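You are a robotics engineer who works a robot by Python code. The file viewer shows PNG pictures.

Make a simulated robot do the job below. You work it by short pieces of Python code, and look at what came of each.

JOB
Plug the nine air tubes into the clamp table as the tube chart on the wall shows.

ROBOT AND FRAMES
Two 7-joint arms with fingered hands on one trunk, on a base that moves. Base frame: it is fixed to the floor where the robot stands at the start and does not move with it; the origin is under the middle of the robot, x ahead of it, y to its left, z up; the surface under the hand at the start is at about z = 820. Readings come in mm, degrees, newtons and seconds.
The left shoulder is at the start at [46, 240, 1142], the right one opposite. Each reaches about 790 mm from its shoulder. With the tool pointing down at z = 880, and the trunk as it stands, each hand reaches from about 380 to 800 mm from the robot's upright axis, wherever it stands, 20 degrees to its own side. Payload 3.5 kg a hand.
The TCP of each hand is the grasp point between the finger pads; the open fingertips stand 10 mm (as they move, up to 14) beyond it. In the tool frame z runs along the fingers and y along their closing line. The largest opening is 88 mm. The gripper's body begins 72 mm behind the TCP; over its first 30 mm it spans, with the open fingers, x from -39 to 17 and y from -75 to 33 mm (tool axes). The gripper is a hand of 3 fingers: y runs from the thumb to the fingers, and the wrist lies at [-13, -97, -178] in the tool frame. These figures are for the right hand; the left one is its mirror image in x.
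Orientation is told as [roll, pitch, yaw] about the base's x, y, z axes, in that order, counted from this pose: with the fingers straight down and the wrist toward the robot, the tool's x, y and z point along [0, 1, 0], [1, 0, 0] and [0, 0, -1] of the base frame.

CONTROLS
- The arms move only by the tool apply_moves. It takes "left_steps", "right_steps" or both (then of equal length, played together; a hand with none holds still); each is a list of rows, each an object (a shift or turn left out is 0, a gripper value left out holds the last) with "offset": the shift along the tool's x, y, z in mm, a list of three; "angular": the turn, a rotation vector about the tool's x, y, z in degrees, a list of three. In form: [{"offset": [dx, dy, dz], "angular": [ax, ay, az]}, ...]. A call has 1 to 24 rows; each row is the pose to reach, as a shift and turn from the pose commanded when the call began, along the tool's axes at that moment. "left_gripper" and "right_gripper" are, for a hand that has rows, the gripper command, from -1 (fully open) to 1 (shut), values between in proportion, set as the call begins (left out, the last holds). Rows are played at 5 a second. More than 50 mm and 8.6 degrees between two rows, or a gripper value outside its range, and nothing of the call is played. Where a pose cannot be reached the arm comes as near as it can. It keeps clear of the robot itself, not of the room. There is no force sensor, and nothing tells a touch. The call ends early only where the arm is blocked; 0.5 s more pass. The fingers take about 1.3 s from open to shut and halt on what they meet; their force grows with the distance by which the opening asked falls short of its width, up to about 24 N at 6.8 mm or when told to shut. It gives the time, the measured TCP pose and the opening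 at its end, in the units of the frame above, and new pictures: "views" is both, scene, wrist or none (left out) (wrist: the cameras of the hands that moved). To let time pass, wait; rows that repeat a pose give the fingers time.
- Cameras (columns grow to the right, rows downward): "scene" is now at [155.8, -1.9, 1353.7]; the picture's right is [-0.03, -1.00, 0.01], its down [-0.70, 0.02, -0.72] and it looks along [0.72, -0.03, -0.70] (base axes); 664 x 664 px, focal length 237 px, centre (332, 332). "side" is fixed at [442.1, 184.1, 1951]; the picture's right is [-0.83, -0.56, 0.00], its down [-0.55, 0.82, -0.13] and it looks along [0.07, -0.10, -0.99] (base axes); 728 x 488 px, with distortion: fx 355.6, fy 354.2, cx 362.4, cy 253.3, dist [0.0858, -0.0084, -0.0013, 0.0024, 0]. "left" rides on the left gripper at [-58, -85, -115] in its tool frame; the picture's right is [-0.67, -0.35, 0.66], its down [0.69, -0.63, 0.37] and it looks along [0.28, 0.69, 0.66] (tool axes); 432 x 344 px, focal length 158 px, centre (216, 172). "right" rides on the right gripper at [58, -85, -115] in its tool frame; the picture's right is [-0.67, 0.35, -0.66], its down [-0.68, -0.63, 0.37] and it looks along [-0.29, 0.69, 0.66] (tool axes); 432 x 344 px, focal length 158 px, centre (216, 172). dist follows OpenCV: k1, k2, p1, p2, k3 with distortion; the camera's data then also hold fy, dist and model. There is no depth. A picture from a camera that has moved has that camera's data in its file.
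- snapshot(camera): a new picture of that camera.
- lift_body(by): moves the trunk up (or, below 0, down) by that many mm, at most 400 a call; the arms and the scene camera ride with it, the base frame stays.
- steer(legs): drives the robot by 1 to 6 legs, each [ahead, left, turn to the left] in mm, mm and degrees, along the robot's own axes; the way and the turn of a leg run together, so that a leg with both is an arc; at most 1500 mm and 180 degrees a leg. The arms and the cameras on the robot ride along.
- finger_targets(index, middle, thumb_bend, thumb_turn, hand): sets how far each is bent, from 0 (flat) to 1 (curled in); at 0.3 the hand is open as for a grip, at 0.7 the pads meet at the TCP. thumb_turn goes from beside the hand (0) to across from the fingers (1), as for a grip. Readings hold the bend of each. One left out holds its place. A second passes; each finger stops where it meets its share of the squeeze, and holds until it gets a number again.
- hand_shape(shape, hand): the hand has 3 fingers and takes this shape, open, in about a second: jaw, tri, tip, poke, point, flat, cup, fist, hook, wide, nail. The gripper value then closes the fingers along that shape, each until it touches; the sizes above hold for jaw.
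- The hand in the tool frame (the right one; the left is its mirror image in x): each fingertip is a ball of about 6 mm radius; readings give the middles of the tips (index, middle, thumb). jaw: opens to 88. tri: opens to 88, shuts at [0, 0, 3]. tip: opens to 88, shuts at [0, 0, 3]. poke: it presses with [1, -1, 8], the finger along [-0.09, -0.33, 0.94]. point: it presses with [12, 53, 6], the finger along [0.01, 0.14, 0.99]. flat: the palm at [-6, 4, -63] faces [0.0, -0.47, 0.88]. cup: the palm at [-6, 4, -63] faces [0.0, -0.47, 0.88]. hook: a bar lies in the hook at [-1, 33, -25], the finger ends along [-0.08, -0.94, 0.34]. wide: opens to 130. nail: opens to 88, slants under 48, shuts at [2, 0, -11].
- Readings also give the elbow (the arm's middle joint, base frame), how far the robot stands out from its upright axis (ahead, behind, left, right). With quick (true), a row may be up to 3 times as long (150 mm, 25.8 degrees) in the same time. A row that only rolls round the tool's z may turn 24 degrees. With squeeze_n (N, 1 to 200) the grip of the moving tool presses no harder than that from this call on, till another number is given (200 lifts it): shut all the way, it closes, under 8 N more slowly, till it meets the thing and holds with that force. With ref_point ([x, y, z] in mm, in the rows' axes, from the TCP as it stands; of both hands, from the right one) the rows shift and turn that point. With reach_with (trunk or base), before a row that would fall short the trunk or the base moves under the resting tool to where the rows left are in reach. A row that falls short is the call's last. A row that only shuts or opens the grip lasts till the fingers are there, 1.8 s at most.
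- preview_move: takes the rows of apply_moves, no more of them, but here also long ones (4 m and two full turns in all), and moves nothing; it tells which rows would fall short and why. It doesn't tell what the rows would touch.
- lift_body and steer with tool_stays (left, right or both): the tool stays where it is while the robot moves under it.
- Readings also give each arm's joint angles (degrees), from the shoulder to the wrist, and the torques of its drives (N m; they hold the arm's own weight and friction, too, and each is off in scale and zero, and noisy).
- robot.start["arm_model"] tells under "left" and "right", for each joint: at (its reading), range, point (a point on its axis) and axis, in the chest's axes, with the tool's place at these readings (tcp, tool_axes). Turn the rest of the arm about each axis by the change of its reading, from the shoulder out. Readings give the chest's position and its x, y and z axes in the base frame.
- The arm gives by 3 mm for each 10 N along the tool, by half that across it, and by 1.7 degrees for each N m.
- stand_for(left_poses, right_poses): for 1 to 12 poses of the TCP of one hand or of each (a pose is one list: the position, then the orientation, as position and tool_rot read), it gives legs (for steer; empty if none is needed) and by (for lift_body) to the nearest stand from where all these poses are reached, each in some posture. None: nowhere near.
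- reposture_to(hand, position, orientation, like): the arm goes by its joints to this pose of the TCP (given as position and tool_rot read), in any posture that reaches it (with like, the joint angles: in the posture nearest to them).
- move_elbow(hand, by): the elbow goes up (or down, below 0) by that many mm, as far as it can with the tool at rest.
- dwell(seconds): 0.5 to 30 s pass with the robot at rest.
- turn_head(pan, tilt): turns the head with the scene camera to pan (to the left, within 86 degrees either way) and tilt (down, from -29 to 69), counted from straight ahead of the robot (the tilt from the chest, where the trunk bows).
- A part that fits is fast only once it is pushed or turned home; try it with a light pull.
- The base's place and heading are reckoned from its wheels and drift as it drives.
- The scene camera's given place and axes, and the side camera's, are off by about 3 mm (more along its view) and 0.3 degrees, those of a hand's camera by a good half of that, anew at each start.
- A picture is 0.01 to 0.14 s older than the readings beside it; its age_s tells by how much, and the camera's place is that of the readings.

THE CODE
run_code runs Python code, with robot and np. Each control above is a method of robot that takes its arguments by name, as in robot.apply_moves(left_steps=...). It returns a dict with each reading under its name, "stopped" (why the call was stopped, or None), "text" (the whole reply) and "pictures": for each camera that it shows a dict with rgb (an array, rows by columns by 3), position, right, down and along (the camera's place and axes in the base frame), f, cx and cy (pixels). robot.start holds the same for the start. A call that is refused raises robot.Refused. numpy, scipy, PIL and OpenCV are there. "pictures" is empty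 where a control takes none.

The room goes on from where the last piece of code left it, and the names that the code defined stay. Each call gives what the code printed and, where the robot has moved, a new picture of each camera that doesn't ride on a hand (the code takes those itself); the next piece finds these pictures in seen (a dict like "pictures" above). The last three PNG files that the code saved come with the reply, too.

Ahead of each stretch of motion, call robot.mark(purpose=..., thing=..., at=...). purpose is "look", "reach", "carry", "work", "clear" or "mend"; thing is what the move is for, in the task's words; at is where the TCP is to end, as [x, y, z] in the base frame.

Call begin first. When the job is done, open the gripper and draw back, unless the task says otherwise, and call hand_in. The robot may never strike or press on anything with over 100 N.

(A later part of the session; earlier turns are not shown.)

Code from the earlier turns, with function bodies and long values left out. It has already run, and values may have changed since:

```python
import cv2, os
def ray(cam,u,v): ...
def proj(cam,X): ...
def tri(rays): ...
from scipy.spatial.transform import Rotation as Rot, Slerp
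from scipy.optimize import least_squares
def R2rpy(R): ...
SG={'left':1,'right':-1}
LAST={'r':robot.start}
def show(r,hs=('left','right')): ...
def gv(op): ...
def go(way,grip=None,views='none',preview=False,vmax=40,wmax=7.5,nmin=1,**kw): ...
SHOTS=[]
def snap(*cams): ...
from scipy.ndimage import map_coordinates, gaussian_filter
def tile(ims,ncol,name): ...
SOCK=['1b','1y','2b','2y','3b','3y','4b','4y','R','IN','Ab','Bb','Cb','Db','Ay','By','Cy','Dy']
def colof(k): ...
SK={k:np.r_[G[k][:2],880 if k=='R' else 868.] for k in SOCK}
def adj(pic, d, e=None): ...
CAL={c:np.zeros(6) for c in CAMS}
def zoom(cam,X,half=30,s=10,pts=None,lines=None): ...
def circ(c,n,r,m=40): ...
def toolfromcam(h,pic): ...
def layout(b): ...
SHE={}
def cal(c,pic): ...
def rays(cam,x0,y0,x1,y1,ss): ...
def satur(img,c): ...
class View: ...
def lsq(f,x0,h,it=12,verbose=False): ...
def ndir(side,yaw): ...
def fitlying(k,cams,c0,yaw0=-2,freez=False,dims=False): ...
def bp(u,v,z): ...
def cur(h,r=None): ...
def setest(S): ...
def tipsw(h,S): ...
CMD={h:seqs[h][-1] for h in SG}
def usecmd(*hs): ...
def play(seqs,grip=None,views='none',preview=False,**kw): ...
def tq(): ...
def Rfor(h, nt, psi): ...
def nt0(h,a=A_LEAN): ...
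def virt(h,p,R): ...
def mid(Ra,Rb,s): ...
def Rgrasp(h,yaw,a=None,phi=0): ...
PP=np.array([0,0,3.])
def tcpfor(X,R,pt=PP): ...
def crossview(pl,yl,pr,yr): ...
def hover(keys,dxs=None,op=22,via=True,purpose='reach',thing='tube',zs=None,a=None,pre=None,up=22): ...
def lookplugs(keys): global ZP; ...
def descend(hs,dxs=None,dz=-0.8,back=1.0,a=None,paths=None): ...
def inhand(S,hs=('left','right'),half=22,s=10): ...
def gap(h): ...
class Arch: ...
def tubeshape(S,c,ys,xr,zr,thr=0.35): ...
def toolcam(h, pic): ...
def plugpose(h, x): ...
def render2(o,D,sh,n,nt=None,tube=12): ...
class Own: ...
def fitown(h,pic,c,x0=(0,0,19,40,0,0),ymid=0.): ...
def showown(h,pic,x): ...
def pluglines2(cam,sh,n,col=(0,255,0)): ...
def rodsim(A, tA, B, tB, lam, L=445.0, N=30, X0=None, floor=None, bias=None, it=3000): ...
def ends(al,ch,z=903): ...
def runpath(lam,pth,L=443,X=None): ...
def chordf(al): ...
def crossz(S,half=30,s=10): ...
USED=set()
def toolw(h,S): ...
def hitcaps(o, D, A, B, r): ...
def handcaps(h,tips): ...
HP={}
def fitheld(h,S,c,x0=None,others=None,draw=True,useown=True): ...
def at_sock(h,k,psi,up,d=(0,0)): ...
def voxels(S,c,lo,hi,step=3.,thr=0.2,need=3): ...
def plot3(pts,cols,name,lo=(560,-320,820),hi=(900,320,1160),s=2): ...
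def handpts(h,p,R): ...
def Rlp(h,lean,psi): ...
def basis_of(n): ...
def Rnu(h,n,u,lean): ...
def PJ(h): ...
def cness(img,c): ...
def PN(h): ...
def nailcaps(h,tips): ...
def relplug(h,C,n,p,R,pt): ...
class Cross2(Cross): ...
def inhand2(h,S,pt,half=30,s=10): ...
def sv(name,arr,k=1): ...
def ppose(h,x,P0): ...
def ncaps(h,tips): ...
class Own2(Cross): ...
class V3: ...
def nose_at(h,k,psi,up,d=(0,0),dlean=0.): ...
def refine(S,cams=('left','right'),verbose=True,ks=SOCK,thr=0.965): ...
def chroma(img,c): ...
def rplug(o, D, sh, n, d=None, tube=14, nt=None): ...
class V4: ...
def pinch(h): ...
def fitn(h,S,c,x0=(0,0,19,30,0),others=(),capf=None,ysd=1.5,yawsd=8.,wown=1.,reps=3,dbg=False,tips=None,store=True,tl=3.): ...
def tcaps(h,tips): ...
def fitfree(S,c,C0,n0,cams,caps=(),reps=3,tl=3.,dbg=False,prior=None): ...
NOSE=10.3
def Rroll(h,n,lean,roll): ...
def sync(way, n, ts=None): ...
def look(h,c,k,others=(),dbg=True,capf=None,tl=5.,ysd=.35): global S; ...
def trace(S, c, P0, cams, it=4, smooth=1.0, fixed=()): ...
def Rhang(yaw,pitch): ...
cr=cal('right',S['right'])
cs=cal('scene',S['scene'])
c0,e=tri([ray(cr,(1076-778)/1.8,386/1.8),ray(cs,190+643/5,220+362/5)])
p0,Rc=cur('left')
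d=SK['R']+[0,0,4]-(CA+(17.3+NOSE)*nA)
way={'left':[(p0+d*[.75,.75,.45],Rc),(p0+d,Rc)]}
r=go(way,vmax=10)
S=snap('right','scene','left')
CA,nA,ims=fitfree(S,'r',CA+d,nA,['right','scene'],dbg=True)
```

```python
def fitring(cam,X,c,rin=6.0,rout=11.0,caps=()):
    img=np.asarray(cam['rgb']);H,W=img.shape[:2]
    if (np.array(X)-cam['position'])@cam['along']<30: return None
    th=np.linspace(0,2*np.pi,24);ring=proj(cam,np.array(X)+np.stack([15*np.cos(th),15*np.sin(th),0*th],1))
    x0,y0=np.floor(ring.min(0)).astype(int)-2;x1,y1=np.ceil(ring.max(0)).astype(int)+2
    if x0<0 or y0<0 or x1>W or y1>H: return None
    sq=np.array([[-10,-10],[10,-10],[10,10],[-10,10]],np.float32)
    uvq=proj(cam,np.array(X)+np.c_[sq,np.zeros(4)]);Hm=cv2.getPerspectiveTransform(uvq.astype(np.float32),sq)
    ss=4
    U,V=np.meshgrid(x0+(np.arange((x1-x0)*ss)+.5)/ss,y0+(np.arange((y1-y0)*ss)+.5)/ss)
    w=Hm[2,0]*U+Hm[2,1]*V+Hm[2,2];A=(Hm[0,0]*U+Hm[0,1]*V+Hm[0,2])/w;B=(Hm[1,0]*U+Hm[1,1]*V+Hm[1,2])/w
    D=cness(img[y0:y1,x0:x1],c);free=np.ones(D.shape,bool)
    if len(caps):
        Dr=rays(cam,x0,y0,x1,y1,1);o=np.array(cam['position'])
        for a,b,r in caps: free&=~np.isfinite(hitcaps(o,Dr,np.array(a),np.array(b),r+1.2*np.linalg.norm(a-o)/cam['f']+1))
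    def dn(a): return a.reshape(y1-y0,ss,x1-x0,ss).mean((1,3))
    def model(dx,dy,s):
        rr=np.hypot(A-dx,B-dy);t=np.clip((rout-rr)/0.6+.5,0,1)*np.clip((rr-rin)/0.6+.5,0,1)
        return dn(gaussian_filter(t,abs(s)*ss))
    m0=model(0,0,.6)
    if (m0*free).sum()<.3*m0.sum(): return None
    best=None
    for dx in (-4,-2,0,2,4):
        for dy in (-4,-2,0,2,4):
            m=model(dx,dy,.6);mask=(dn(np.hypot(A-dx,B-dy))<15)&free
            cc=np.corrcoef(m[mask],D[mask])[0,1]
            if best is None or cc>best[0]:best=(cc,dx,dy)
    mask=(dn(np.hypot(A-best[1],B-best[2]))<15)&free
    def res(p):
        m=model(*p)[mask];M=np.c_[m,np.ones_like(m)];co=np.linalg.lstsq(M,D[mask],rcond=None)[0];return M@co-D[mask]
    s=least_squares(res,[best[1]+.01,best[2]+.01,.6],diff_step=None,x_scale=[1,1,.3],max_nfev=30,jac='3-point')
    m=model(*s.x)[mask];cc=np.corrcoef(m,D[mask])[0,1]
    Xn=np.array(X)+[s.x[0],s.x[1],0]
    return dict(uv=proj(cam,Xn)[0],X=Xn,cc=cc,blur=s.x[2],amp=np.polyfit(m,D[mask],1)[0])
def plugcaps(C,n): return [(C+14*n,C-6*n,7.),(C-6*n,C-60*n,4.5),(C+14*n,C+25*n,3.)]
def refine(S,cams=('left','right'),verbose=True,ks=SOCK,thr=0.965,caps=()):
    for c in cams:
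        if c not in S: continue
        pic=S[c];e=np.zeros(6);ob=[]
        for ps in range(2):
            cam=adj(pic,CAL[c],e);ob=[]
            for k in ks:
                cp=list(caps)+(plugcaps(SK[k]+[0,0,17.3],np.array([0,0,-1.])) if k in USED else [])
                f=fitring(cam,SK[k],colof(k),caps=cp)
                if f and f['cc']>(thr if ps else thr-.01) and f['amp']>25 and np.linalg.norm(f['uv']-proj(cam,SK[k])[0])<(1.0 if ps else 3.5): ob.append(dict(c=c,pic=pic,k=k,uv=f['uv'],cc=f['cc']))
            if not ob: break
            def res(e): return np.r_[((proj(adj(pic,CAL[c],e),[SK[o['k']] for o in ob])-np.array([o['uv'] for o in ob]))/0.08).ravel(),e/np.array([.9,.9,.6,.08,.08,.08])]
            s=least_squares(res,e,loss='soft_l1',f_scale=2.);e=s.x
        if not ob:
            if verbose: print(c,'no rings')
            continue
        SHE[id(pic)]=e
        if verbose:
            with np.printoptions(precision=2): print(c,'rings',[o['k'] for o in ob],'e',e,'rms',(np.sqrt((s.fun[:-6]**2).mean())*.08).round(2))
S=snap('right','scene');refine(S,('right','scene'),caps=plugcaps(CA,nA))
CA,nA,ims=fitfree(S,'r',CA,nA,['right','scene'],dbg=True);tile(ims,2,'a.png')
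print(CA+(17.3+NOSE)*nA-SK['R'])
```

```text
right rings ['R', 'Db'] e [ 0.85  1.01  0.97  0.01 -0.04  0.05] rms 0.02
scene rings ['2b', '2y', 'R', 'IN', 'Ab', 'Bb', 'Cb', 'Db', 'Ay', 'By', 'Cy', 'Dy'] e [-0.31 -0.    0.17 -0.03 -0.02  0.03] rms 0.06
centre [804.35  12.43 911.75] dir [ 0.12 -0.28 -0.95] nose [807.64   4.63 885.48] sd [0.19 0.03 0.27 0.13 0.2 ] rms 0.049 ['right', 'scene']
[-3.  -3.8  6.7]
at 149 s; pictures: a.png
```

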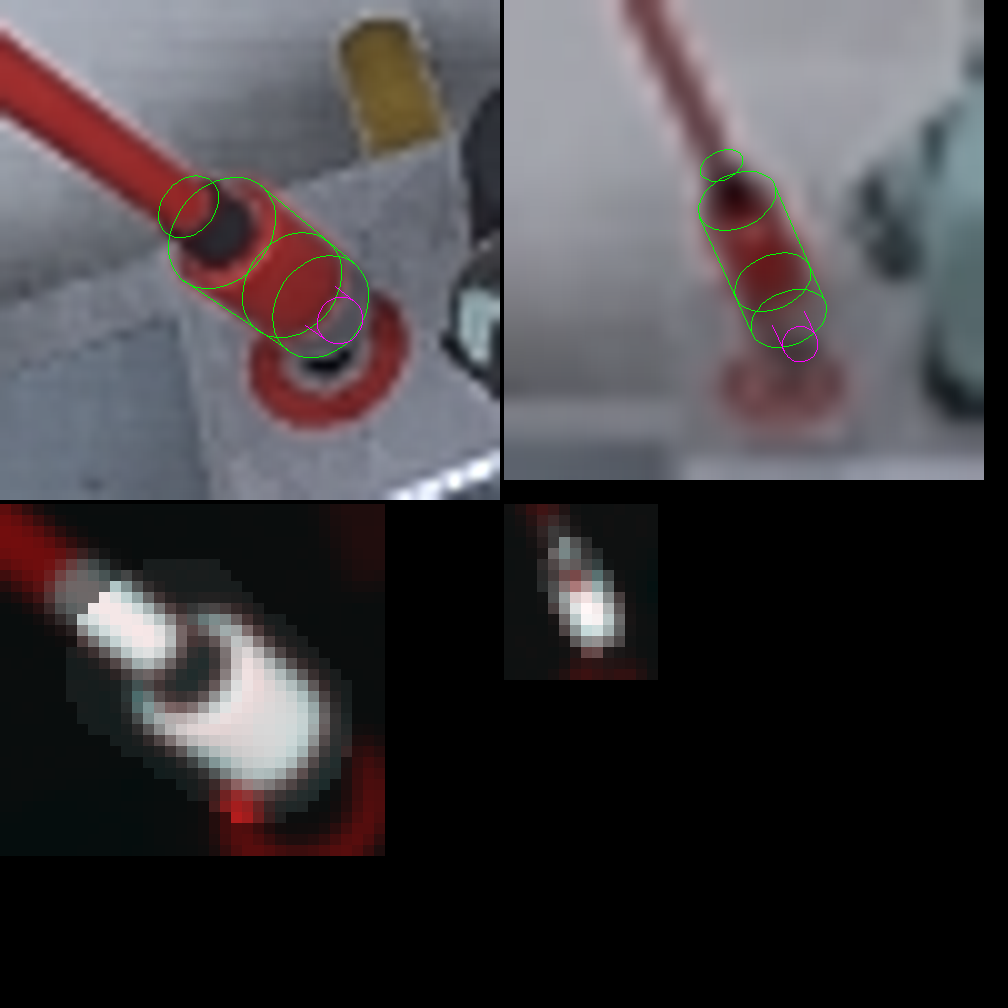

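```python
usecmd('left');p0,Rc=cur('left')
seq=[(p0+d,Rc) for d in ([1.6,1.6,-1],[3.2,3.2,-3],[3.2,3.2,-5.5],[3.2,3.2,-8],[3.6,2.4,-11],[4.2,1.0,-14])]
robot.mark(purpose='work',thing='red tube, plug into the regulator',at=[float(x) for x in seq[-1][0]])
r=play({'left':seq});show(r,['left'])
```

```text
t 151.0 stopped None chest [64.1, -0.9, 1144.3]
left [773.3, 135.2, 1061.5] [0.3, -35.0, 34.0] open 0.0 tips [[-4.6, 1.7, 3.5], [9.5, -2.1, 3.6], [0.8, -2.7, 3.2]] elb [406.1, 223.2, 1062.1] q [77.3, 15.2, -32.3, 64.6, 15.1, -107.5, 99.6]
at 151 s; pictures: scene, side
```

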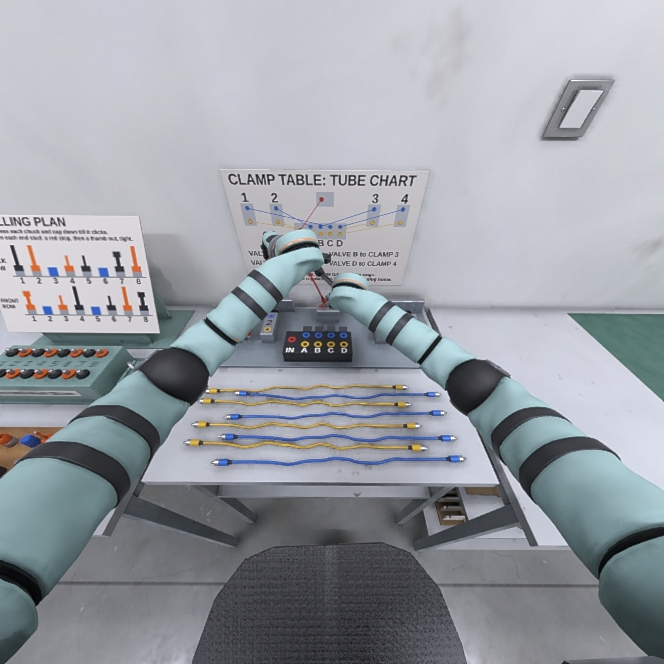

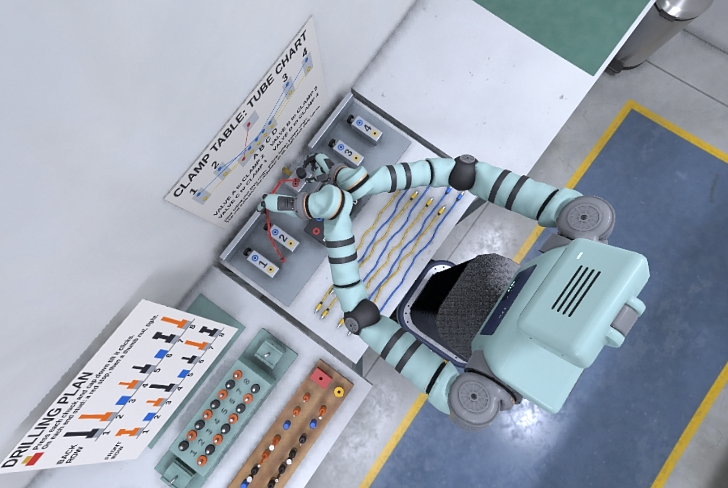

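```python
C0=SK['R']-24*nA
S=snap('right','scene');refine(S,('right','scene'),caps=plugcaps(C0,nA))
CA,nA,ims=fitfree(S,'r',C0,nA,['right','scene'],dbg=True);tile(ims,2,'a.png')
print(CA+(17.3+NOSE)*nA-SK['R'])
```

```text
right rings ['Db'] e [ 0.86  0.66 -0.09  0.02 -0.02  0.01] rms 0.0
scene rings ['2b', '2y', 'IN', 'Ab', 'Bb', 'Cb', 'Db', 'Ay', 'By', 'Cy', 'Dy'] e [ 0.16 -0.15  0.09 -0.02  0.01  0.04] rms 0.04
centre [791.56   8.66 919.8 ] dir [ 0.14 -0.55 -0.82] nose [795.51  -6.47 897.06] sd [0.74 0.24 0.97 1.3  1.54] rms 0.097 ['right', 'scene']
[-15.2 -14.9  18.3]
at 151 s; pictures: a.png
```

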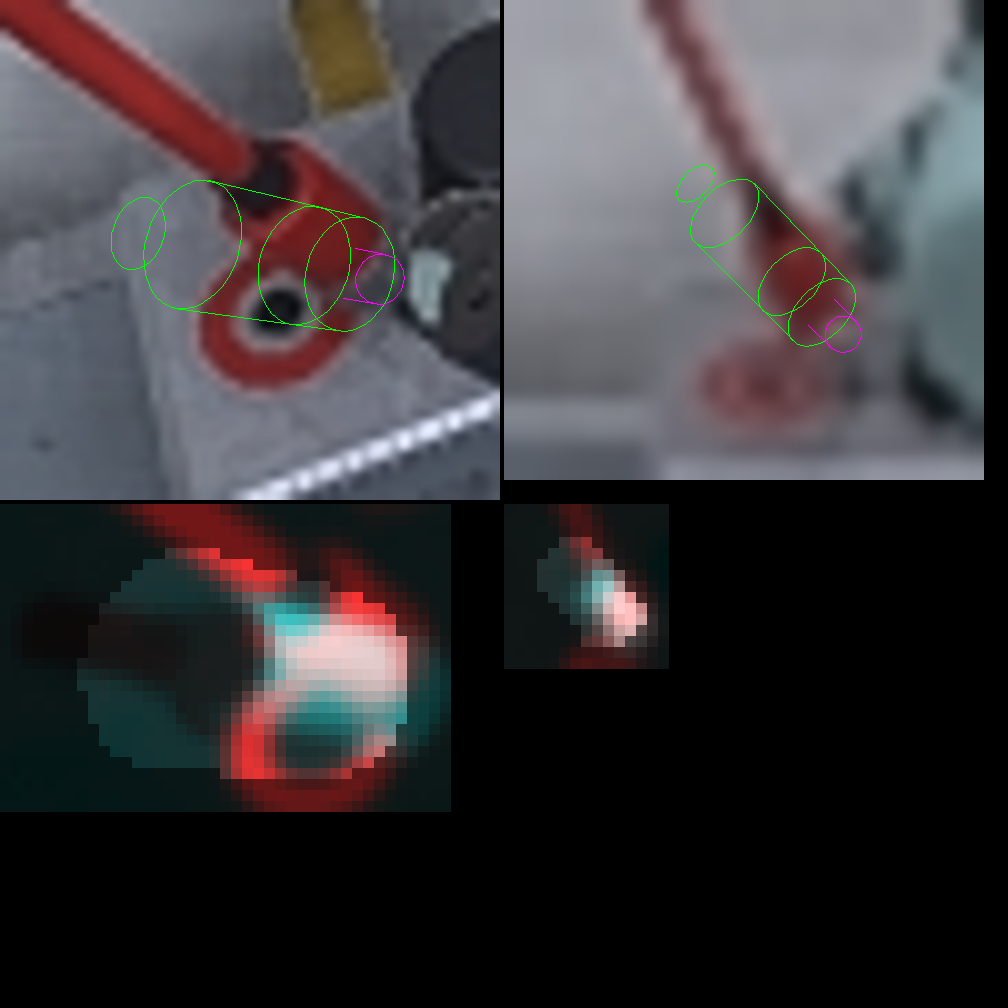

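```python
SHE[id(S['right'])]=np.array([0.85,1.01,0.97,0.01,-0.04,0.05]);cr=cal('right',S['right']);cs=cal('scene',S['scene'])
ur=np.floor(proj(cr,CA)[0]-25);us=np.floor(proj(cs,CA)[0]-12)
c0,e=tri([ray(cr,ur[0]+31.5,ur[1]+22.5),ray(cs,us[0]+(805-504)/20,us[1]+275/20)]);print(c0,e)
CA,nA,ims=fitfree(S,'r',c0,[.18,-.38,-.9],['right','scene'],dbg=True);tile(ims,2,'a.png')
print(CA+(17.3+NOSE)*nA-SK['R'])
```

```text
[801.5   1.6 907.1] [np.float64(0.14533354256535053), np.float64(0.14533354256535305)]
centre [804.34   2.82 907.02] dir [ 0.09 -0.32 -0.94] nose [806.71  -6.06 881.  ] sd [0.2  0.04 0.28 0.15 0.23] rms 0.057 ['right', 'scene']
[ -4.  -14.5   2.2]
at 151 s; pictures: a.png
```

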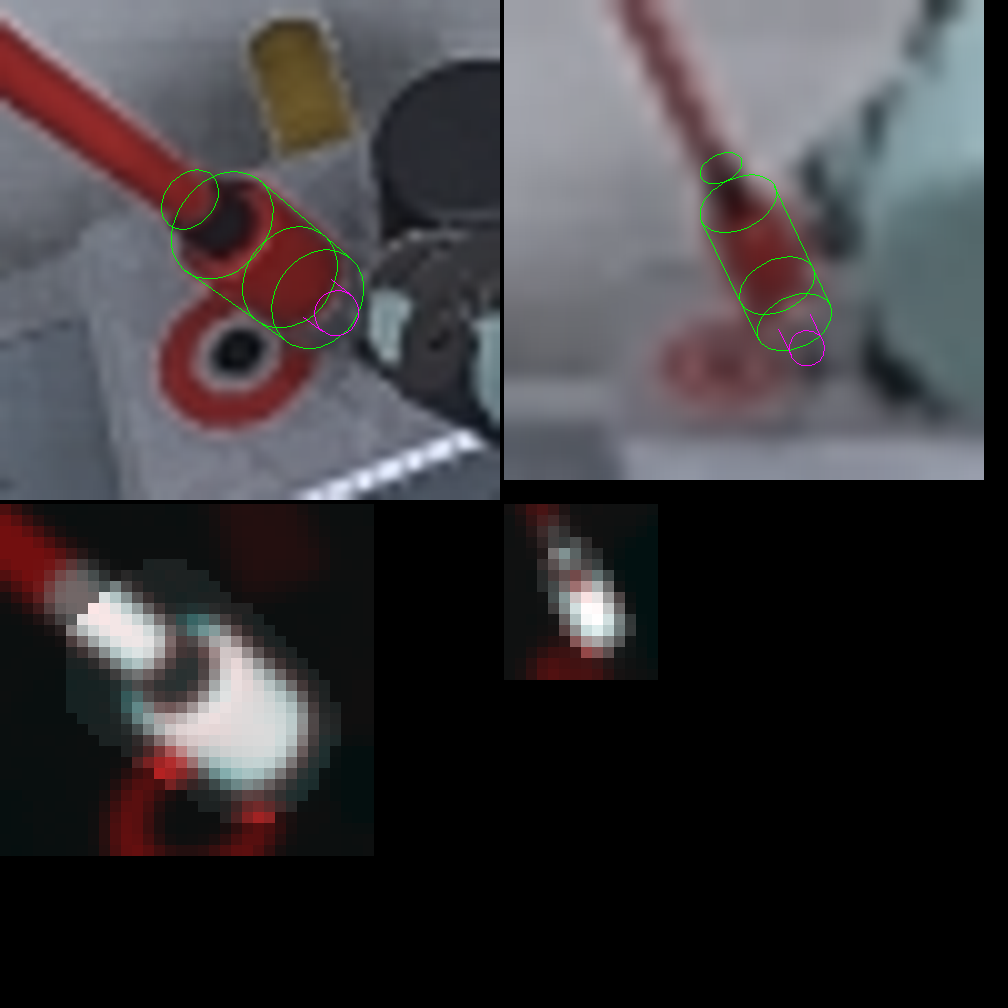

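```python
def Rn(h,n,psi,lean):
    U=np.array([np.sin(np.radians(psi)),-SG[h]*np.cos(np.radians(psi)),0]);return Rnu(h,n,U,lean)
Rg,Wg=Rn('right',nA,48,42);print(R2rpy(Rg),Rg[:,2])
pg=tcpfor(CA+0.3*nA-0.6*Wg,Rg)
setest({'right':S['right']})
way={'right':[(pg-20*Wg+[0,0,4],Rg)]}
print(go(way,preview=True)['text'][:300]);print(virt('right',*way['right'][0])['position'],virt('left',*CMD['left'])['position'])
robot.mark(purpose='reach',thing='red tube, plug for the regulator',at=[float(x) for x in pg])
r=go(way,grip={'right':gv(23)},vmax=15,wmax=5);show(r,['right'])
S=snap('right','scene');refine(S,('right','scene'),caps=plugcaps(CA,nA))
p,R=toolw('right',S);caps=[(p+R@A,p+R@B,rr) for A,B,rr in tcaps('right',r['right_fingertips'])]
C2,n2,ims=fitfree(S,'r',CA,nA,['right'],caps,dbg=True,prior=lambda Cc,m:(Cc-CA)/1.5*.1);tile(ims,3,'a.png');print(CA,nA,'track',p-CMD['right'][0])
```

```text
[ 39.3 -17.5 -48. ] [ 0.6  0.3 -0.7]
every row is in reach
right fingertips at the last pose, as now bent (base frame): [[801.0, -25.0, 920.0], [755.0, -24.0, 939.0], [773.0, 5.0, 908.0]]
[ 686.5   58.6 1010.4] [ 692.9   10.7 1105.4]
t 152.7 stopped None chest [64.1, -0.6, 1144.3]
right [786.3, -10.2, 915.9] [39.4, -17.5, -47.6] open 21.3 tips [[-0.3, 16.9, 3.8], [-8.4, -3.1, -40.2], [-0.3, -17.6, 2.1]] elb [392.4, -193.5, 1032.1] q [74.5, 9.4, -51.7, 50.3, 14.3, -76.4, 141.0]
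right rings ['R'] e [ 1.64  0.68  0.42  0.01 -0.04  0.02] rms 0.01
scene rings ['2b', '2y', '3b', '4b', '4y', 'IN', 'Ab', 'Bb', 'Ay', 'By', 'Cy'] e [-0.18  0.21  0.41 -0.    0.01 -0.01] rms 0.06
centre [804.88   3.89 905.81] dir [ 0.11 -0.34 -0.93] nose [808.03  -5.54 880.06] sd [0.21 0.11 0.2  0.12 0.26] rms 0.058 ['right']
[804.3   2.8 907. ] [ 0.1 -0.3 -0.9] track [ 1.2  0.5 -0.7]
at 153 s; pictures: scene, side, a.png
```

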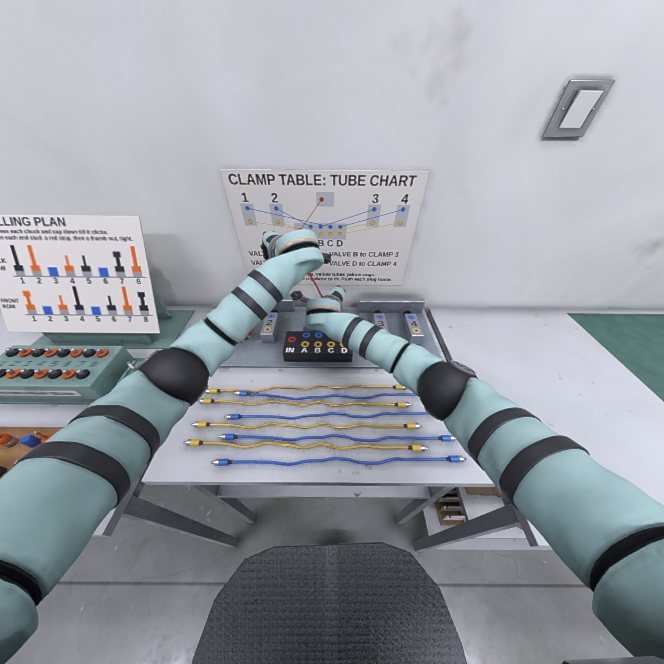

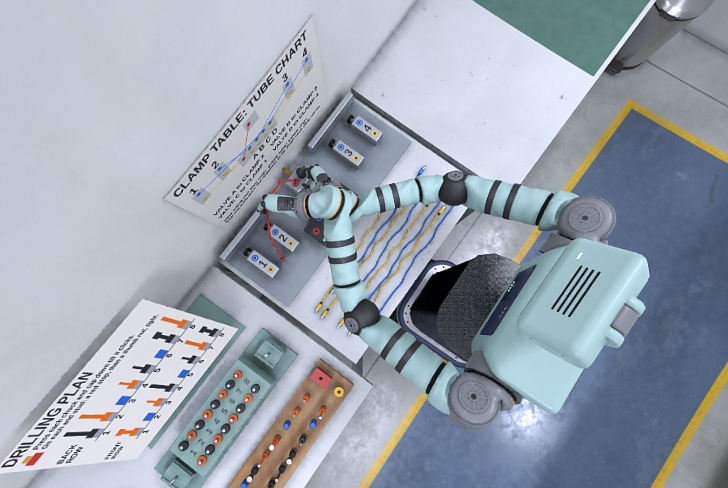

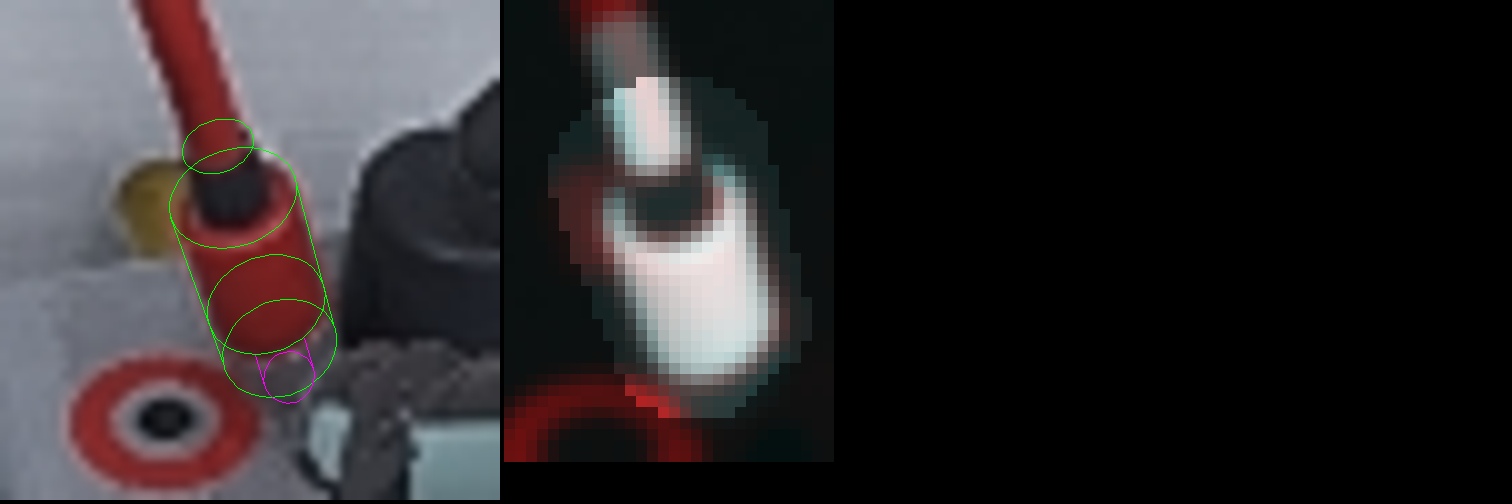

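```python
setest({'right':S['right']});CA,nA=C2+[.3,0,-.4],n2
Rg,Wg=Rn('right',nA,48,42)
pg=tcpfor(CA+0.0*nA-0.6*Wg,Rg)
r=play({'right':[(pg-12*Wg+[0,0,1.5],Rg),(pg-4*Wg,Rg),(pg,Rg)]});show(r,['right']);tq()
S=snap('right');refine(S,caps=plugcaps(CA,nA));print('track',toolw('right',S)[0]-pg)
ims=fitn('right',S,'r',[.6,0,17.3,42,0],capf=tcaps,dbg=True,tl=5.,ysd=1.5);tile(ims,2,'a.png')
```

```text
t 154.3 stopped None chest [64.1, -0.7, 1144.3]
right [799.6, 1.6, 907.8] [39.7, -19.2, -48.3] open 21.3 tips [[-0.3, 16.9, 3.8], [-8.4, -3.1, -40.2], [-0.3, -17.6, 2.1]] elb [395.2, -158.4, 1044.8] q [78.8, 3.6, -54.3, 36.1, 10.4, -68.8, 142.7]
torques {'left': [12.89, 3.31, 2.91, 4.13, -0.6, -0.1, -0.17], 'right': [16.5, 1.33, 3.02, 2.45, -0.43, 0.04, 0.02]}
right no rings
track [-2.1 -0.3 -0.4]
right w,y,s,lean,yaw [ 1.79 -0.03 16.79 39.46 -2.07] sd [0.1  0.15 0.19 0.3  0.44] rms 0.044 [] | nose [805.42  -4.92 879.31] tilt [  2.96 -19.58]
at 154 s; pictures: scene, side, a.png
```

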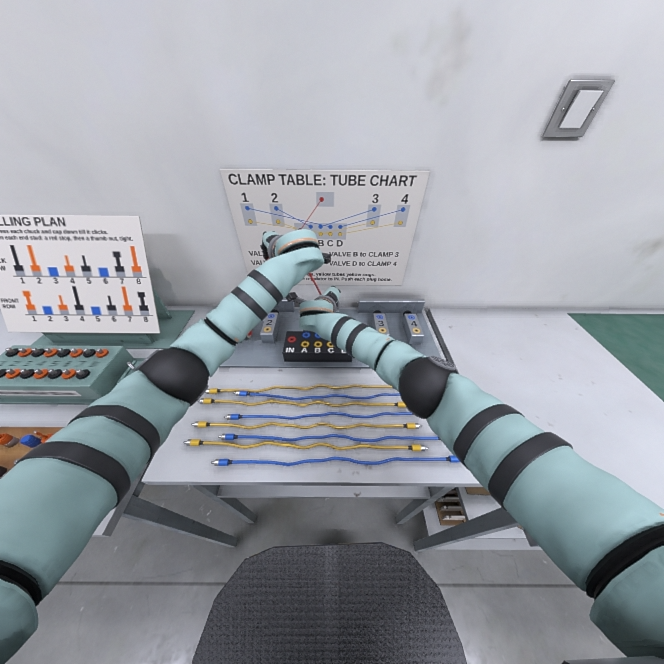

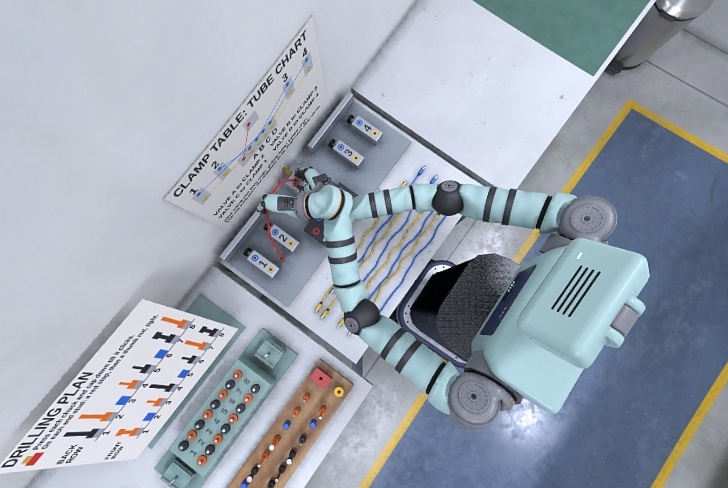

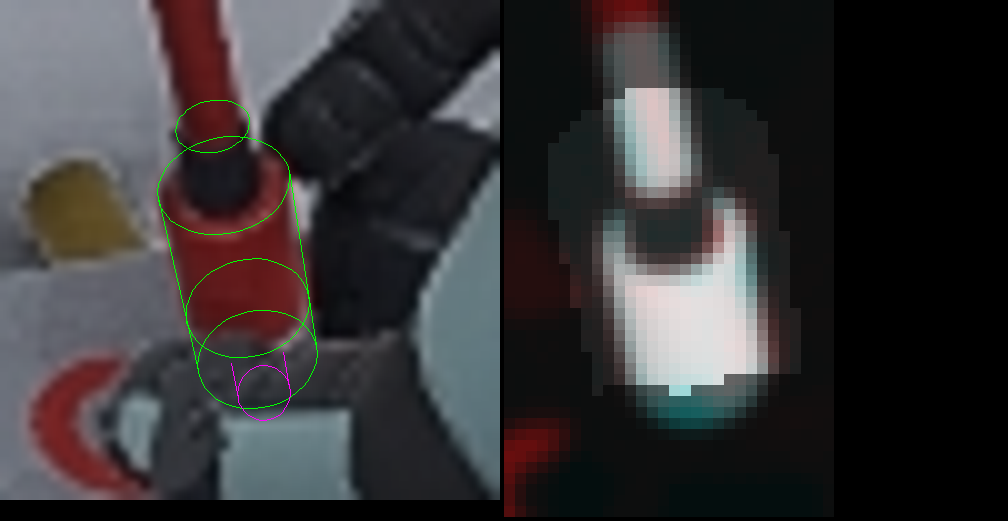

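```python
usecmd('right');pg2=pg+1.4*Wg-0.6*nA
r=play({'right':[(pg2,Rg)]});usecmd('right')
r=play({'right':[(pg2,Rg)]*3},grip={'right':1.},squeeze_n=200);show(r,['right']);tq()
```

```text
t 156.8 stopped None chest [64.1, -0.5, 1144.3]
right [800.7, 5.0, 907.4] [39.7, -19.2, -48.2] open 6.3 tips [[1.0, 8.1, 2.9], [-7.4, -2.6, -47.5], [-0.6, -11.4, 1.1]] elb [393.4, -152.7, 1047.3] q [79.5, 2.9, -54.4, 34.4, 10.2, -67.9, 142.6]
torques {'left': [12.95, 2.95, 2.87, 4.19, -0.58, -0.1, -0.19], 'right': [15.81, 2.19, 2.95, 3.07, -0.48, 0.01, 0.02]}
at 157 s; pictures: scene, side
```

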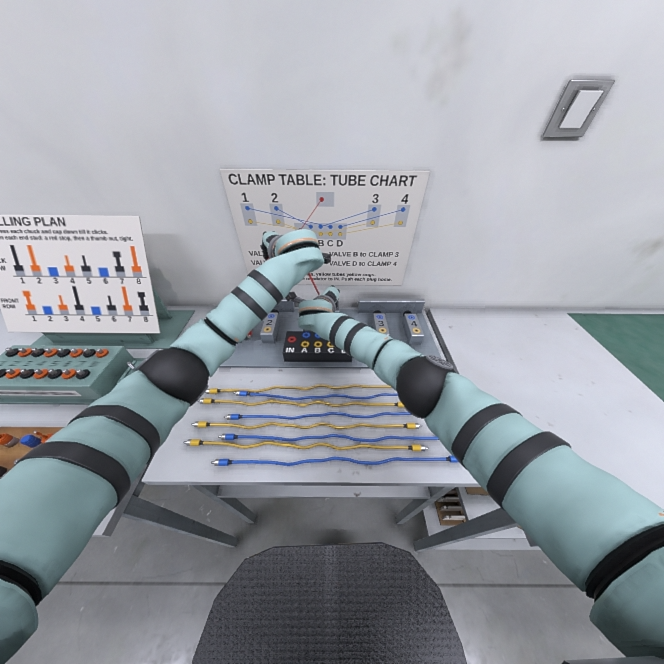

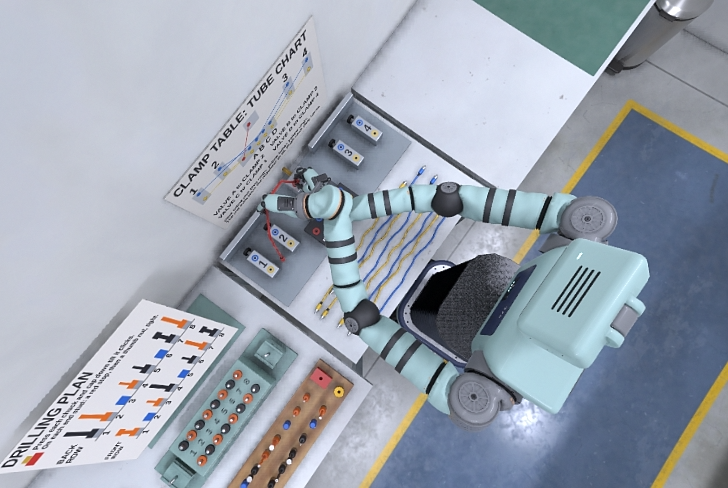

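```python
nz=look('right','r','R')
```

```text
right no rings
track [-2.46 -0.67  1.07] rot err [ 0.11  0.24 -0.36]
right w,y,s,lean,yaw [ 1.22  0.36 21.55 39.03  1.19] sd [0.09 0.14 0.19 0.4  0.54] rms 0.068 [] | nose [807.02  -7.93 877.56] tilt [  4.65 -22.16]
nose - socket [ -3.65 -16.4   -1.19]
at 157 s; pictures: a.png
```

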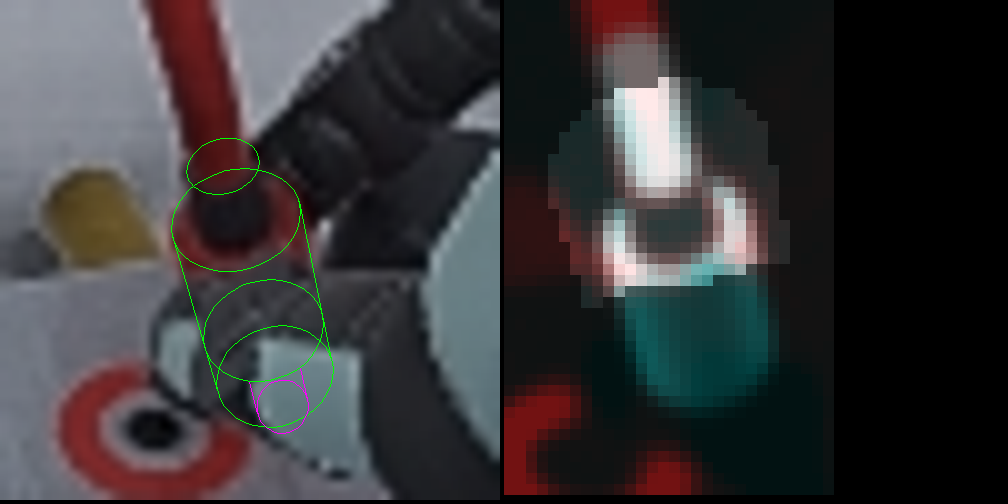

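```python
def owncaps(h,S,plug=True):
    p,R=toolfromcam(h,S[h]);tips=LAST['r'][h+'_fingertips'];s=-SG[h];tt=np.array(tips[2]);ti=np.array(tips[0])
    cp=[(tt+[0,0,1],tt+[0,-9,-20],7.3),(tt+[0,-9,-20],tt+[s*2,-16,-45],11.),(ti,ti+[s*2,8,-16],6.5),(ti+[s*2,8,-16],ti+[s*6,15,-40],8.)]
    if plug and h in HP: cp+=plugcaps(HP[h]['sh']-17.3*HP[h]['n'],HP[h]['n'])
    return [(p+R@A,p+R@B,r) for A,B,r in cp]
refine(S,caps=owncaps('right',S),thr=.95)
print('track',toolw('right',S)[0]-CMD['right'][0])
def thumbv(h,pic,show_=False):
    # top edge and outer edge of the mint patch on the thumb's last link, px
    img=np.asarray(pic['rgb']).astype(float);u,v=proj(toolcam(h,pic),PP)[0];u,v=int(round(u)),int(round(v));s=-SG[h]
    G=(img[...,1]+img[...,2])/2
    cols=[u+s*k for k in (3,4,5,6,7)];out=[]
    for c_ in cols:
        col=G[v+3:v+22,c_];hi=np.percentile(col,85);lo=np.percentile(col,15);j=np.argmax(col>(hi+lo)/2)
        out.append(v+3+j-1+((hi+lo)/2-col[j-1])/(col[j]-col[j-1]+1e-6)+.5)
    return float(np.median(out))
for i,sx in enumerate(SHOTS):
    if sx['cam']=='right' and sx['r']['right_shape']=='tip' and sx['r']['right_opening']<25:
        T=np.array(sx['r']['right_fingertips']);print(i,sx['r']['time_s'],'op',sx['r']['right_opening'],'thumb y',T[2,1],'index y',T[0,1],'v',round(thumbv('right',sx['pic']),2))
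```

```text
right rings ['R'] e [ 0.4   1.72 -0.15  0.02 -0.    0.02] rms 0.01
track [-2.   1.1  0.9]
27 20.4 op 23.4 thumb y -16.9 index y 17.3 v 204.76
29 21.6 op 23.1 thumb y -16.9 index y 17.3 v 217.8
31 22.3 op 12.6 thumb y -12.4 index y 14.8 v 210.97
33 23.5 op 7.2 thumb y -8.9 index y 11.0 v 210.04
37 27.1 op 0.2 thumb y -6.4 index y 3.7 v 204.79
39 30.5 op 22.1 thumb y -16.3 index y 17.0 v 204.55
41 33.9 op 3.2 thumb y -11.8 index y 9.7 v 211.72
43 34.8 op 4.7 thumb y -13.0 index y 9.1 v 203.46
45 36.6 op 5.3 thumb y -13.4 index y 9.1 v 203.39
47 38.6 op 4.8 thumb y -12.0 index y 7.8 v 212.11
51 40.5 op 2.3 thumb y -10.5 index y 7.7 v 210.77
55 40.5 op 2.3 thumb y -10.5 index y 7.7 v 210.71
57 44.8 op 3.1 thumb y -10.9 index y 8.3 v 210.81
61 47.5 op 3.1 thumb y -11.3 index y 8.3 v 211.19
65 47.5 op 3.1 thumb y -11.3 index y 8.3 v 212.03
69 60.0 op 19.0 thumb y -17.4 index y 17.3 v 216.98
73 60.0 op 19.0 thumb y -17.4 index y 17.3 v 216.98
140 123.8 op 23.2 thumb y -13.8 index y 13.7 v 206.33
143 126.4 op 5.7 thumb y -8.9 index y 8.9 v 210.13
145 126.4 op 5.7 thumb y -8.9 index y 8.9 v 210.13
147 128.6 op 22.8 thumb y -16.0 index y 15.8 v 207.74
148 129.7 op 10.2 thumb y -10.3 index y 9.9 v 210.34
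149 129.7 op 10.2 thumb y -10.3 index y 9.9 v 210.22
151 134.3 op 0.0 thumb y 7.9 index y -10.3 v 207.29
153 134.3 op 0.0 thumb y 7.9 index y -10.3 v 207.31
174 152.7 op 21.3 thumb y -17.6 index y 16.9 v 218.04
176 154.3 op 21.3 thumb y -17.6 index y 16.9 v 210.85
177 156.8 op 6.3 thumb y -11.4 index y 8.1 v 211.31
at 157 s; pictures: none, as the robot has not moved
```

```python
def fitn(h,S,c,x0=(0,0,19,30,0),others=(),capf=None,ysd=1.5,yawsd=8.,wown=1.,reps=3,dbg=False,tips=None,store=True,tl=3.,y0=0.):
    p,R=toolw(h,S);P0=pinch(h);tips=tips if tips is not None else LAST['r'][h+'_fingertips'];x=np.array(x0[:5],float);tc=(capf or ncaps)(h,tips)
    caps=[(p+R@A,p+R@B,r) for A,B,r in tc];cam=toolcam(h,S[h])
    for rep in range(reps):
        sh,n,W=ppose(h,x,P0);V0=V4(cam,c,sh,n,[q for q in tc if q[0][1]<P0[1]],True,tubelen=tl)
        Vs={o:V4(cal(o,S[o]),c,p+R@sh,R@n,caps,tubelen=tl) for o in others};Vs={o:v for o,v in Vs.items() if v.ok}
        if not V0.ok: print('no plug seen');return []
        if rep:
            V0.rew(sh,n)
            for v in Vs.values(): v.rew(p+R@sh,R@n)
        def f(x):
            sh,n,W=ppose(h,x,P0)
            return np.concatenate([V0.res(sh,n)*wown]+[v.res(p+R@sh,R@n) for v in Vs.values()]+[[(x[1]-y0)/ysd*.1,x[4]/yawsd*.1]])
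        x,r,sd=lsq(f,x,[.2,.2,.3,1.,1.],it=10)
    sh,n,W=ppose(h,x,P0)
    if store: HP[h]=dict(x=x,sh=sh,n=n)
    with np.printoptions(precision=2): print(h,'w,y,s,lean,yaw',x,'sd',sd[:5],'rms',np.sqrt((r**2).mean()).round(3),list(Vs),'| nose',p+R@(sh+NOSE*n),'tilt',np.degrees((R@n)[:2]))
    ims=[zoom(cam,P0,25,10,lines=pluglines2(cam,sh,n))]
    for o,v in Vs.items():
        hf=25 if o in SG else 12
        ims.append(zoom(v.cam,p+R@(sh-12*n),hf,250//hf,lines=pluglines2(v.cam,p+R@sh,R@n)))
    if dbg: ims+=[V0.pic(sh,n,k=11)]+[v.pic(p+R@sh,R@n,k=11) for v in Vs.values()]
    return ims
fitn('right',S,'r',HP['right']['x'],capf=tcaps,tl=5.,ysd=.08,y0=-.7)
setest({'right':S['right']});usecmd('left');pr0,Rr0=cur('right');pl0,Rl0=cur('left')
pr1,Rr1=nose_at('right','R',45,4.5)
pl1=pl0+[14,-24,12]
way={'right':[(pr0+(pr1-pr0)*.3+[0,0,4],mid(Rr0,Rr1,.3)),(pr1,Rr1)],'left':[(pl0+(pl1-pl0)*[.3,.3,.5],Rl0),(pl1,Rl0)]}
sq=sync(way,7,[0,.3,1]);print(play(sq,preview=True)['text'][:100],[round(np.linalg.norm(virt('left',*a)['position']-virt('right',*b)['position'])) for a,b in zip(sq['left'],sq['right'])])
robot.mark(purpose='carry',thing='red tube, plug for the regulator',at=[float(x) for x in pr1])
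r=play(sq);show(r);tq()
```

```text
right w,y,s,lean,yaw [ 0.65 -0.63 20.59 38.43 -0.17] sd [0.06 0.05 0.12 0.37 0.43] rms 0.07 [] | nose [805.6   -5.06 877.84] tilt [  3.35 -21.54]
every row is in reach
left fingertips at the last pose, as now bent (base frame): [[792.0, 108.0, 10 [121, 114, 109, 104, 100, 96, 94]
t 159.0 stopped None chest [64.5, -0.5, 1143.1]
left [787.6, 108.8, 1072.3] [0.3, -35.1, 33.8] open 0.0 tips [[-4.6, 1.7, 3.5], [9.1, -2.2, 3.2], [0.8, -2.7, 3.2]] elb [410.5, 196.1, 1087.6] q [83.1, 11.7, -33.4, 54.5, 14.1, -103.8, 99.9]
right [808.2, 2.4, 915.7] [51.5, -0.1, -44.5] open 5.9 tips [[1.0, 8.1, 2.9], [-7.6, -2.3, -48.1], [-0.6, -11.4, 1.1]] elb [401.4, -200.0, 1039.6] q [75.6, 11.3, -48.9, 44.4, 21.7, -55.0, 139.0]
torques {'left': [13.28, 3.78, 2.55, 4.16, -0.58, -0.07, -0.17], 'right': [16.9, 2.64, 3.73, 3.24, -0.31, 0.23, 0.01]}
at 159 s; pictures: scene, side
```

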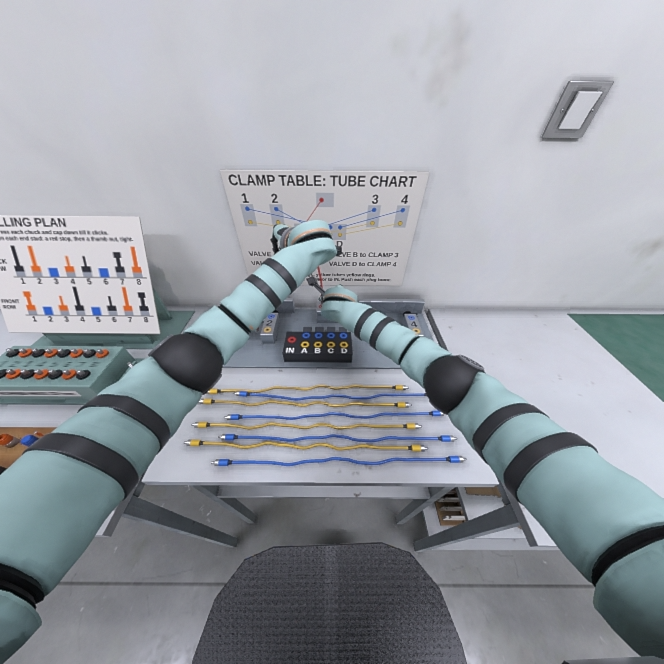

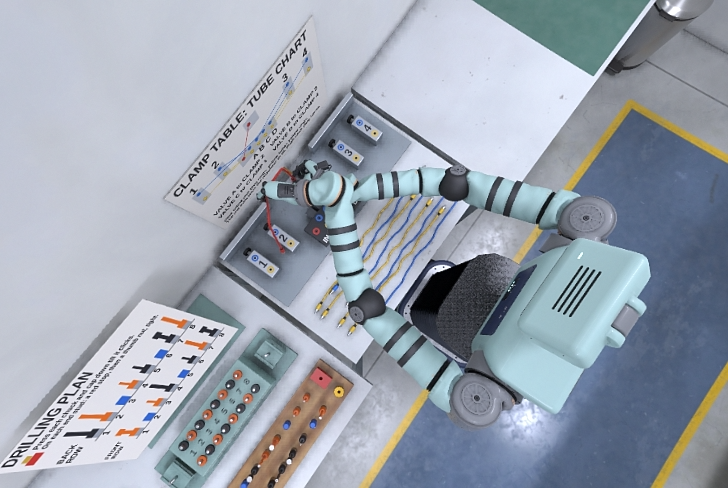

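```python
def look(h,c,k,others=(),dbg=True,capf=None,tl=5.,ysd=.1,y0=None):
    global S
    S=snap(h,*others);refine(S,[q for q in S if q!='side'],caps=owncaps(h,S),thr=.955)
    p,R=toolw(h,S);tv=thumbv(h,S[h])
    with np.printoptions(precision=2): print('track',p-CMD[h][0],'rot err',Rot.from_matrix(R@CMD[h][1].T).as_rotvec(degrees=True),'thumb v',round(tv,2))
    ims=fitn(h,S,c,HP[h]['x'],others=others,dbg=dbg,capf=capf or tcaps,tl=tl,ysd=ysd,y0=HP[h]['x'][1] if y0 is None else y0)
    cam=cal(h,S[h]);ims.append(zoom(cam,SK[k],25,10,lines=[(circ(SK[k],np.array([0,0,1.]),rr),(0,255,255)) for rr in (6,11)]))
    tile(ims,3,'a.png')
    nz=p+R@(HP[h]['sh']+NOSE*HP[h]['n'])-SK[k]
    with np.printoptions(precision=2): print('nose - socket',nz)
    return nz
nz=look('right','r','R',['scene'])
sv('b.png',S['right']['rgb'],2.5)
```

```text
right no rings
scene rings ['2b', '2y', '4b', 'IN', 'Ab', 'Bb', 'Cb', 'Db', 'Ay', 'By', 'Cy', 'Dy'] e [-0.14  0.13  0.14 -0.01 -0.   -0.01] rms 0.05
track [-1.34 -3.03  0.66] rot err [-0.14  0.07  0.27] thumb v 210.99
right w,y,s,lean,yaw [ 1.68 -0.61 20.85 36.33 -1.62] sd [0.06 0.06 0.14 0.39 0.53] rms 0.069 [] | nose [808.66   5.83 883.61] tilt [-2.58 -0.62]
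nose - socket [-2.02 -2.64  4.86]
at 159 s; pictures: a.png, b.png
```

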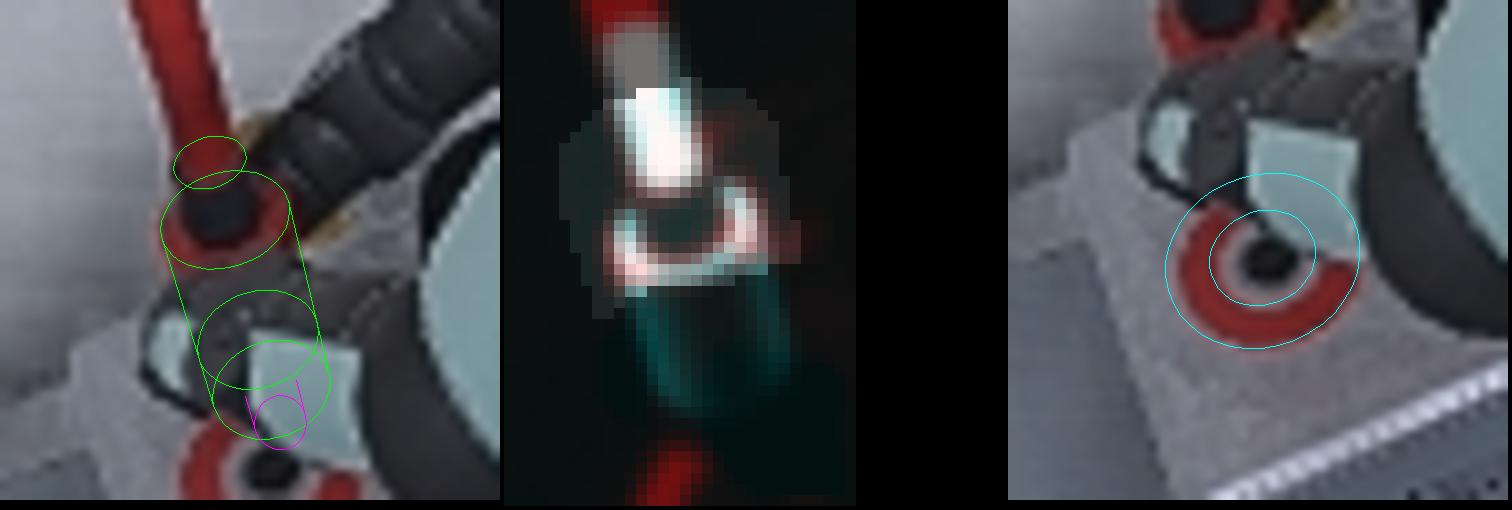

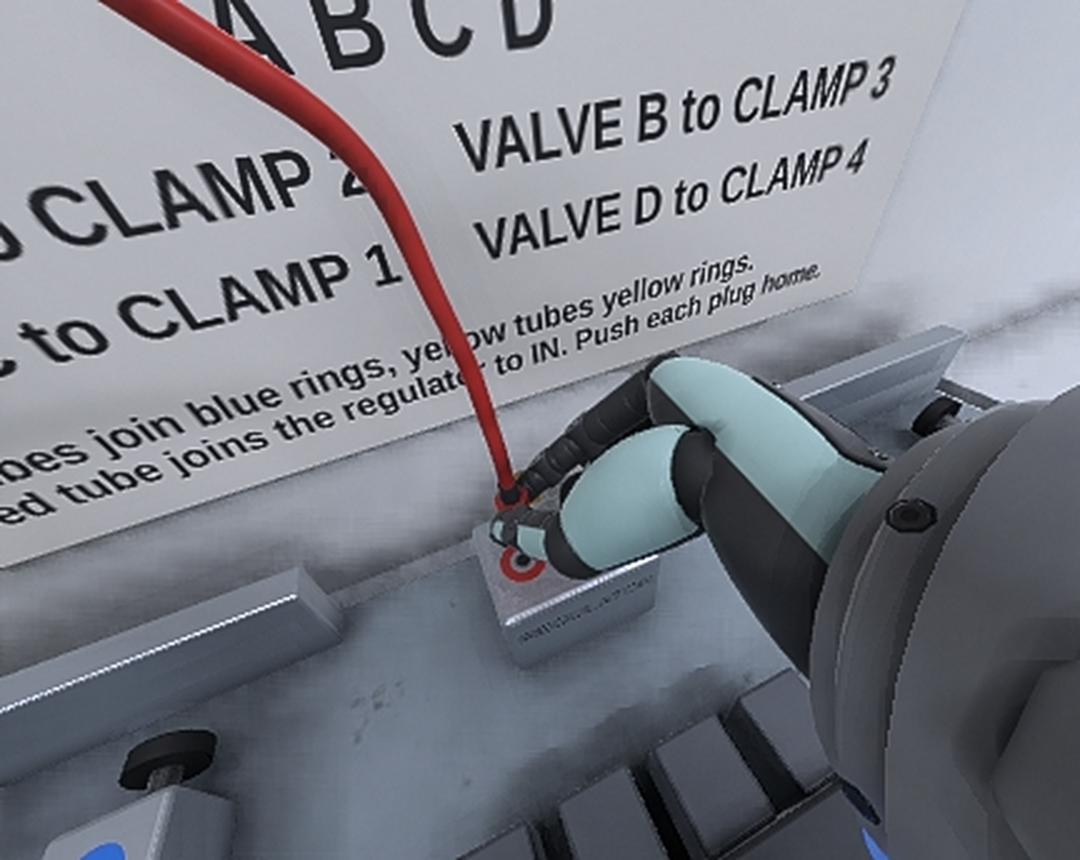

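```python
usecmd('right','left');p0,Rc=cur('right');pl0,Rl0=cur('left')
ds=[[1.7,2.3,-1.5],[1.7,2.3,-3.5],[1.7,2.3,-5.5],[1.7,2.3,-7.5]]
robot.mark(purpose='work',thing='red tube, plug into the regulator',at=[float(x) for x in p0+ds[-1]])
r=play({'right':[(p0+d,Rc) for d in ds],'left':[(pl0+d,Rl0) for d in ds]});show(r,['right']);tq()
nz=look('right','r','R')
```

```text
t 160.4 stopped None chest [64.3, -0.4, 1143.2]
right [809.1, 7.0, 908.7] [51.5, -0.1, -44.5] open 6.9 tips [[1.2, 8.7, 3.8], [-7.6, -2.3, -48.1], [1.1, -11.9, 2.1]] elb [398.3, -193.0, 1040.9] q [76.3, 9.8, -49.4, 40.7, 20.5, -52.4, 138.8]
torques {'left': [12.94, 2.88, 2.45, 4.11, -0.66, -0.01, -0.13], 'right': [14.65, 2.5, 3.05, 2.99, -0.13, 0.14, -0.07]}
right no rings
track [ 0.03 -1.91  1.51] rot err [-0.05  0.08  0.24] thumb v 211.73
right w,y,s,lean,yaw [ 1.59 -0.58 20.2  34.71 -5.82] sd [0.05 0.05 0.1  0.36 0.45] rms 0.057 [] | nose [809.52  10.19 877.75] tilt [-6.69  1.28]
nose - socket [-1.15  1.71 -1.  ]
at 160 s; pictures: scene, side, a.png
```

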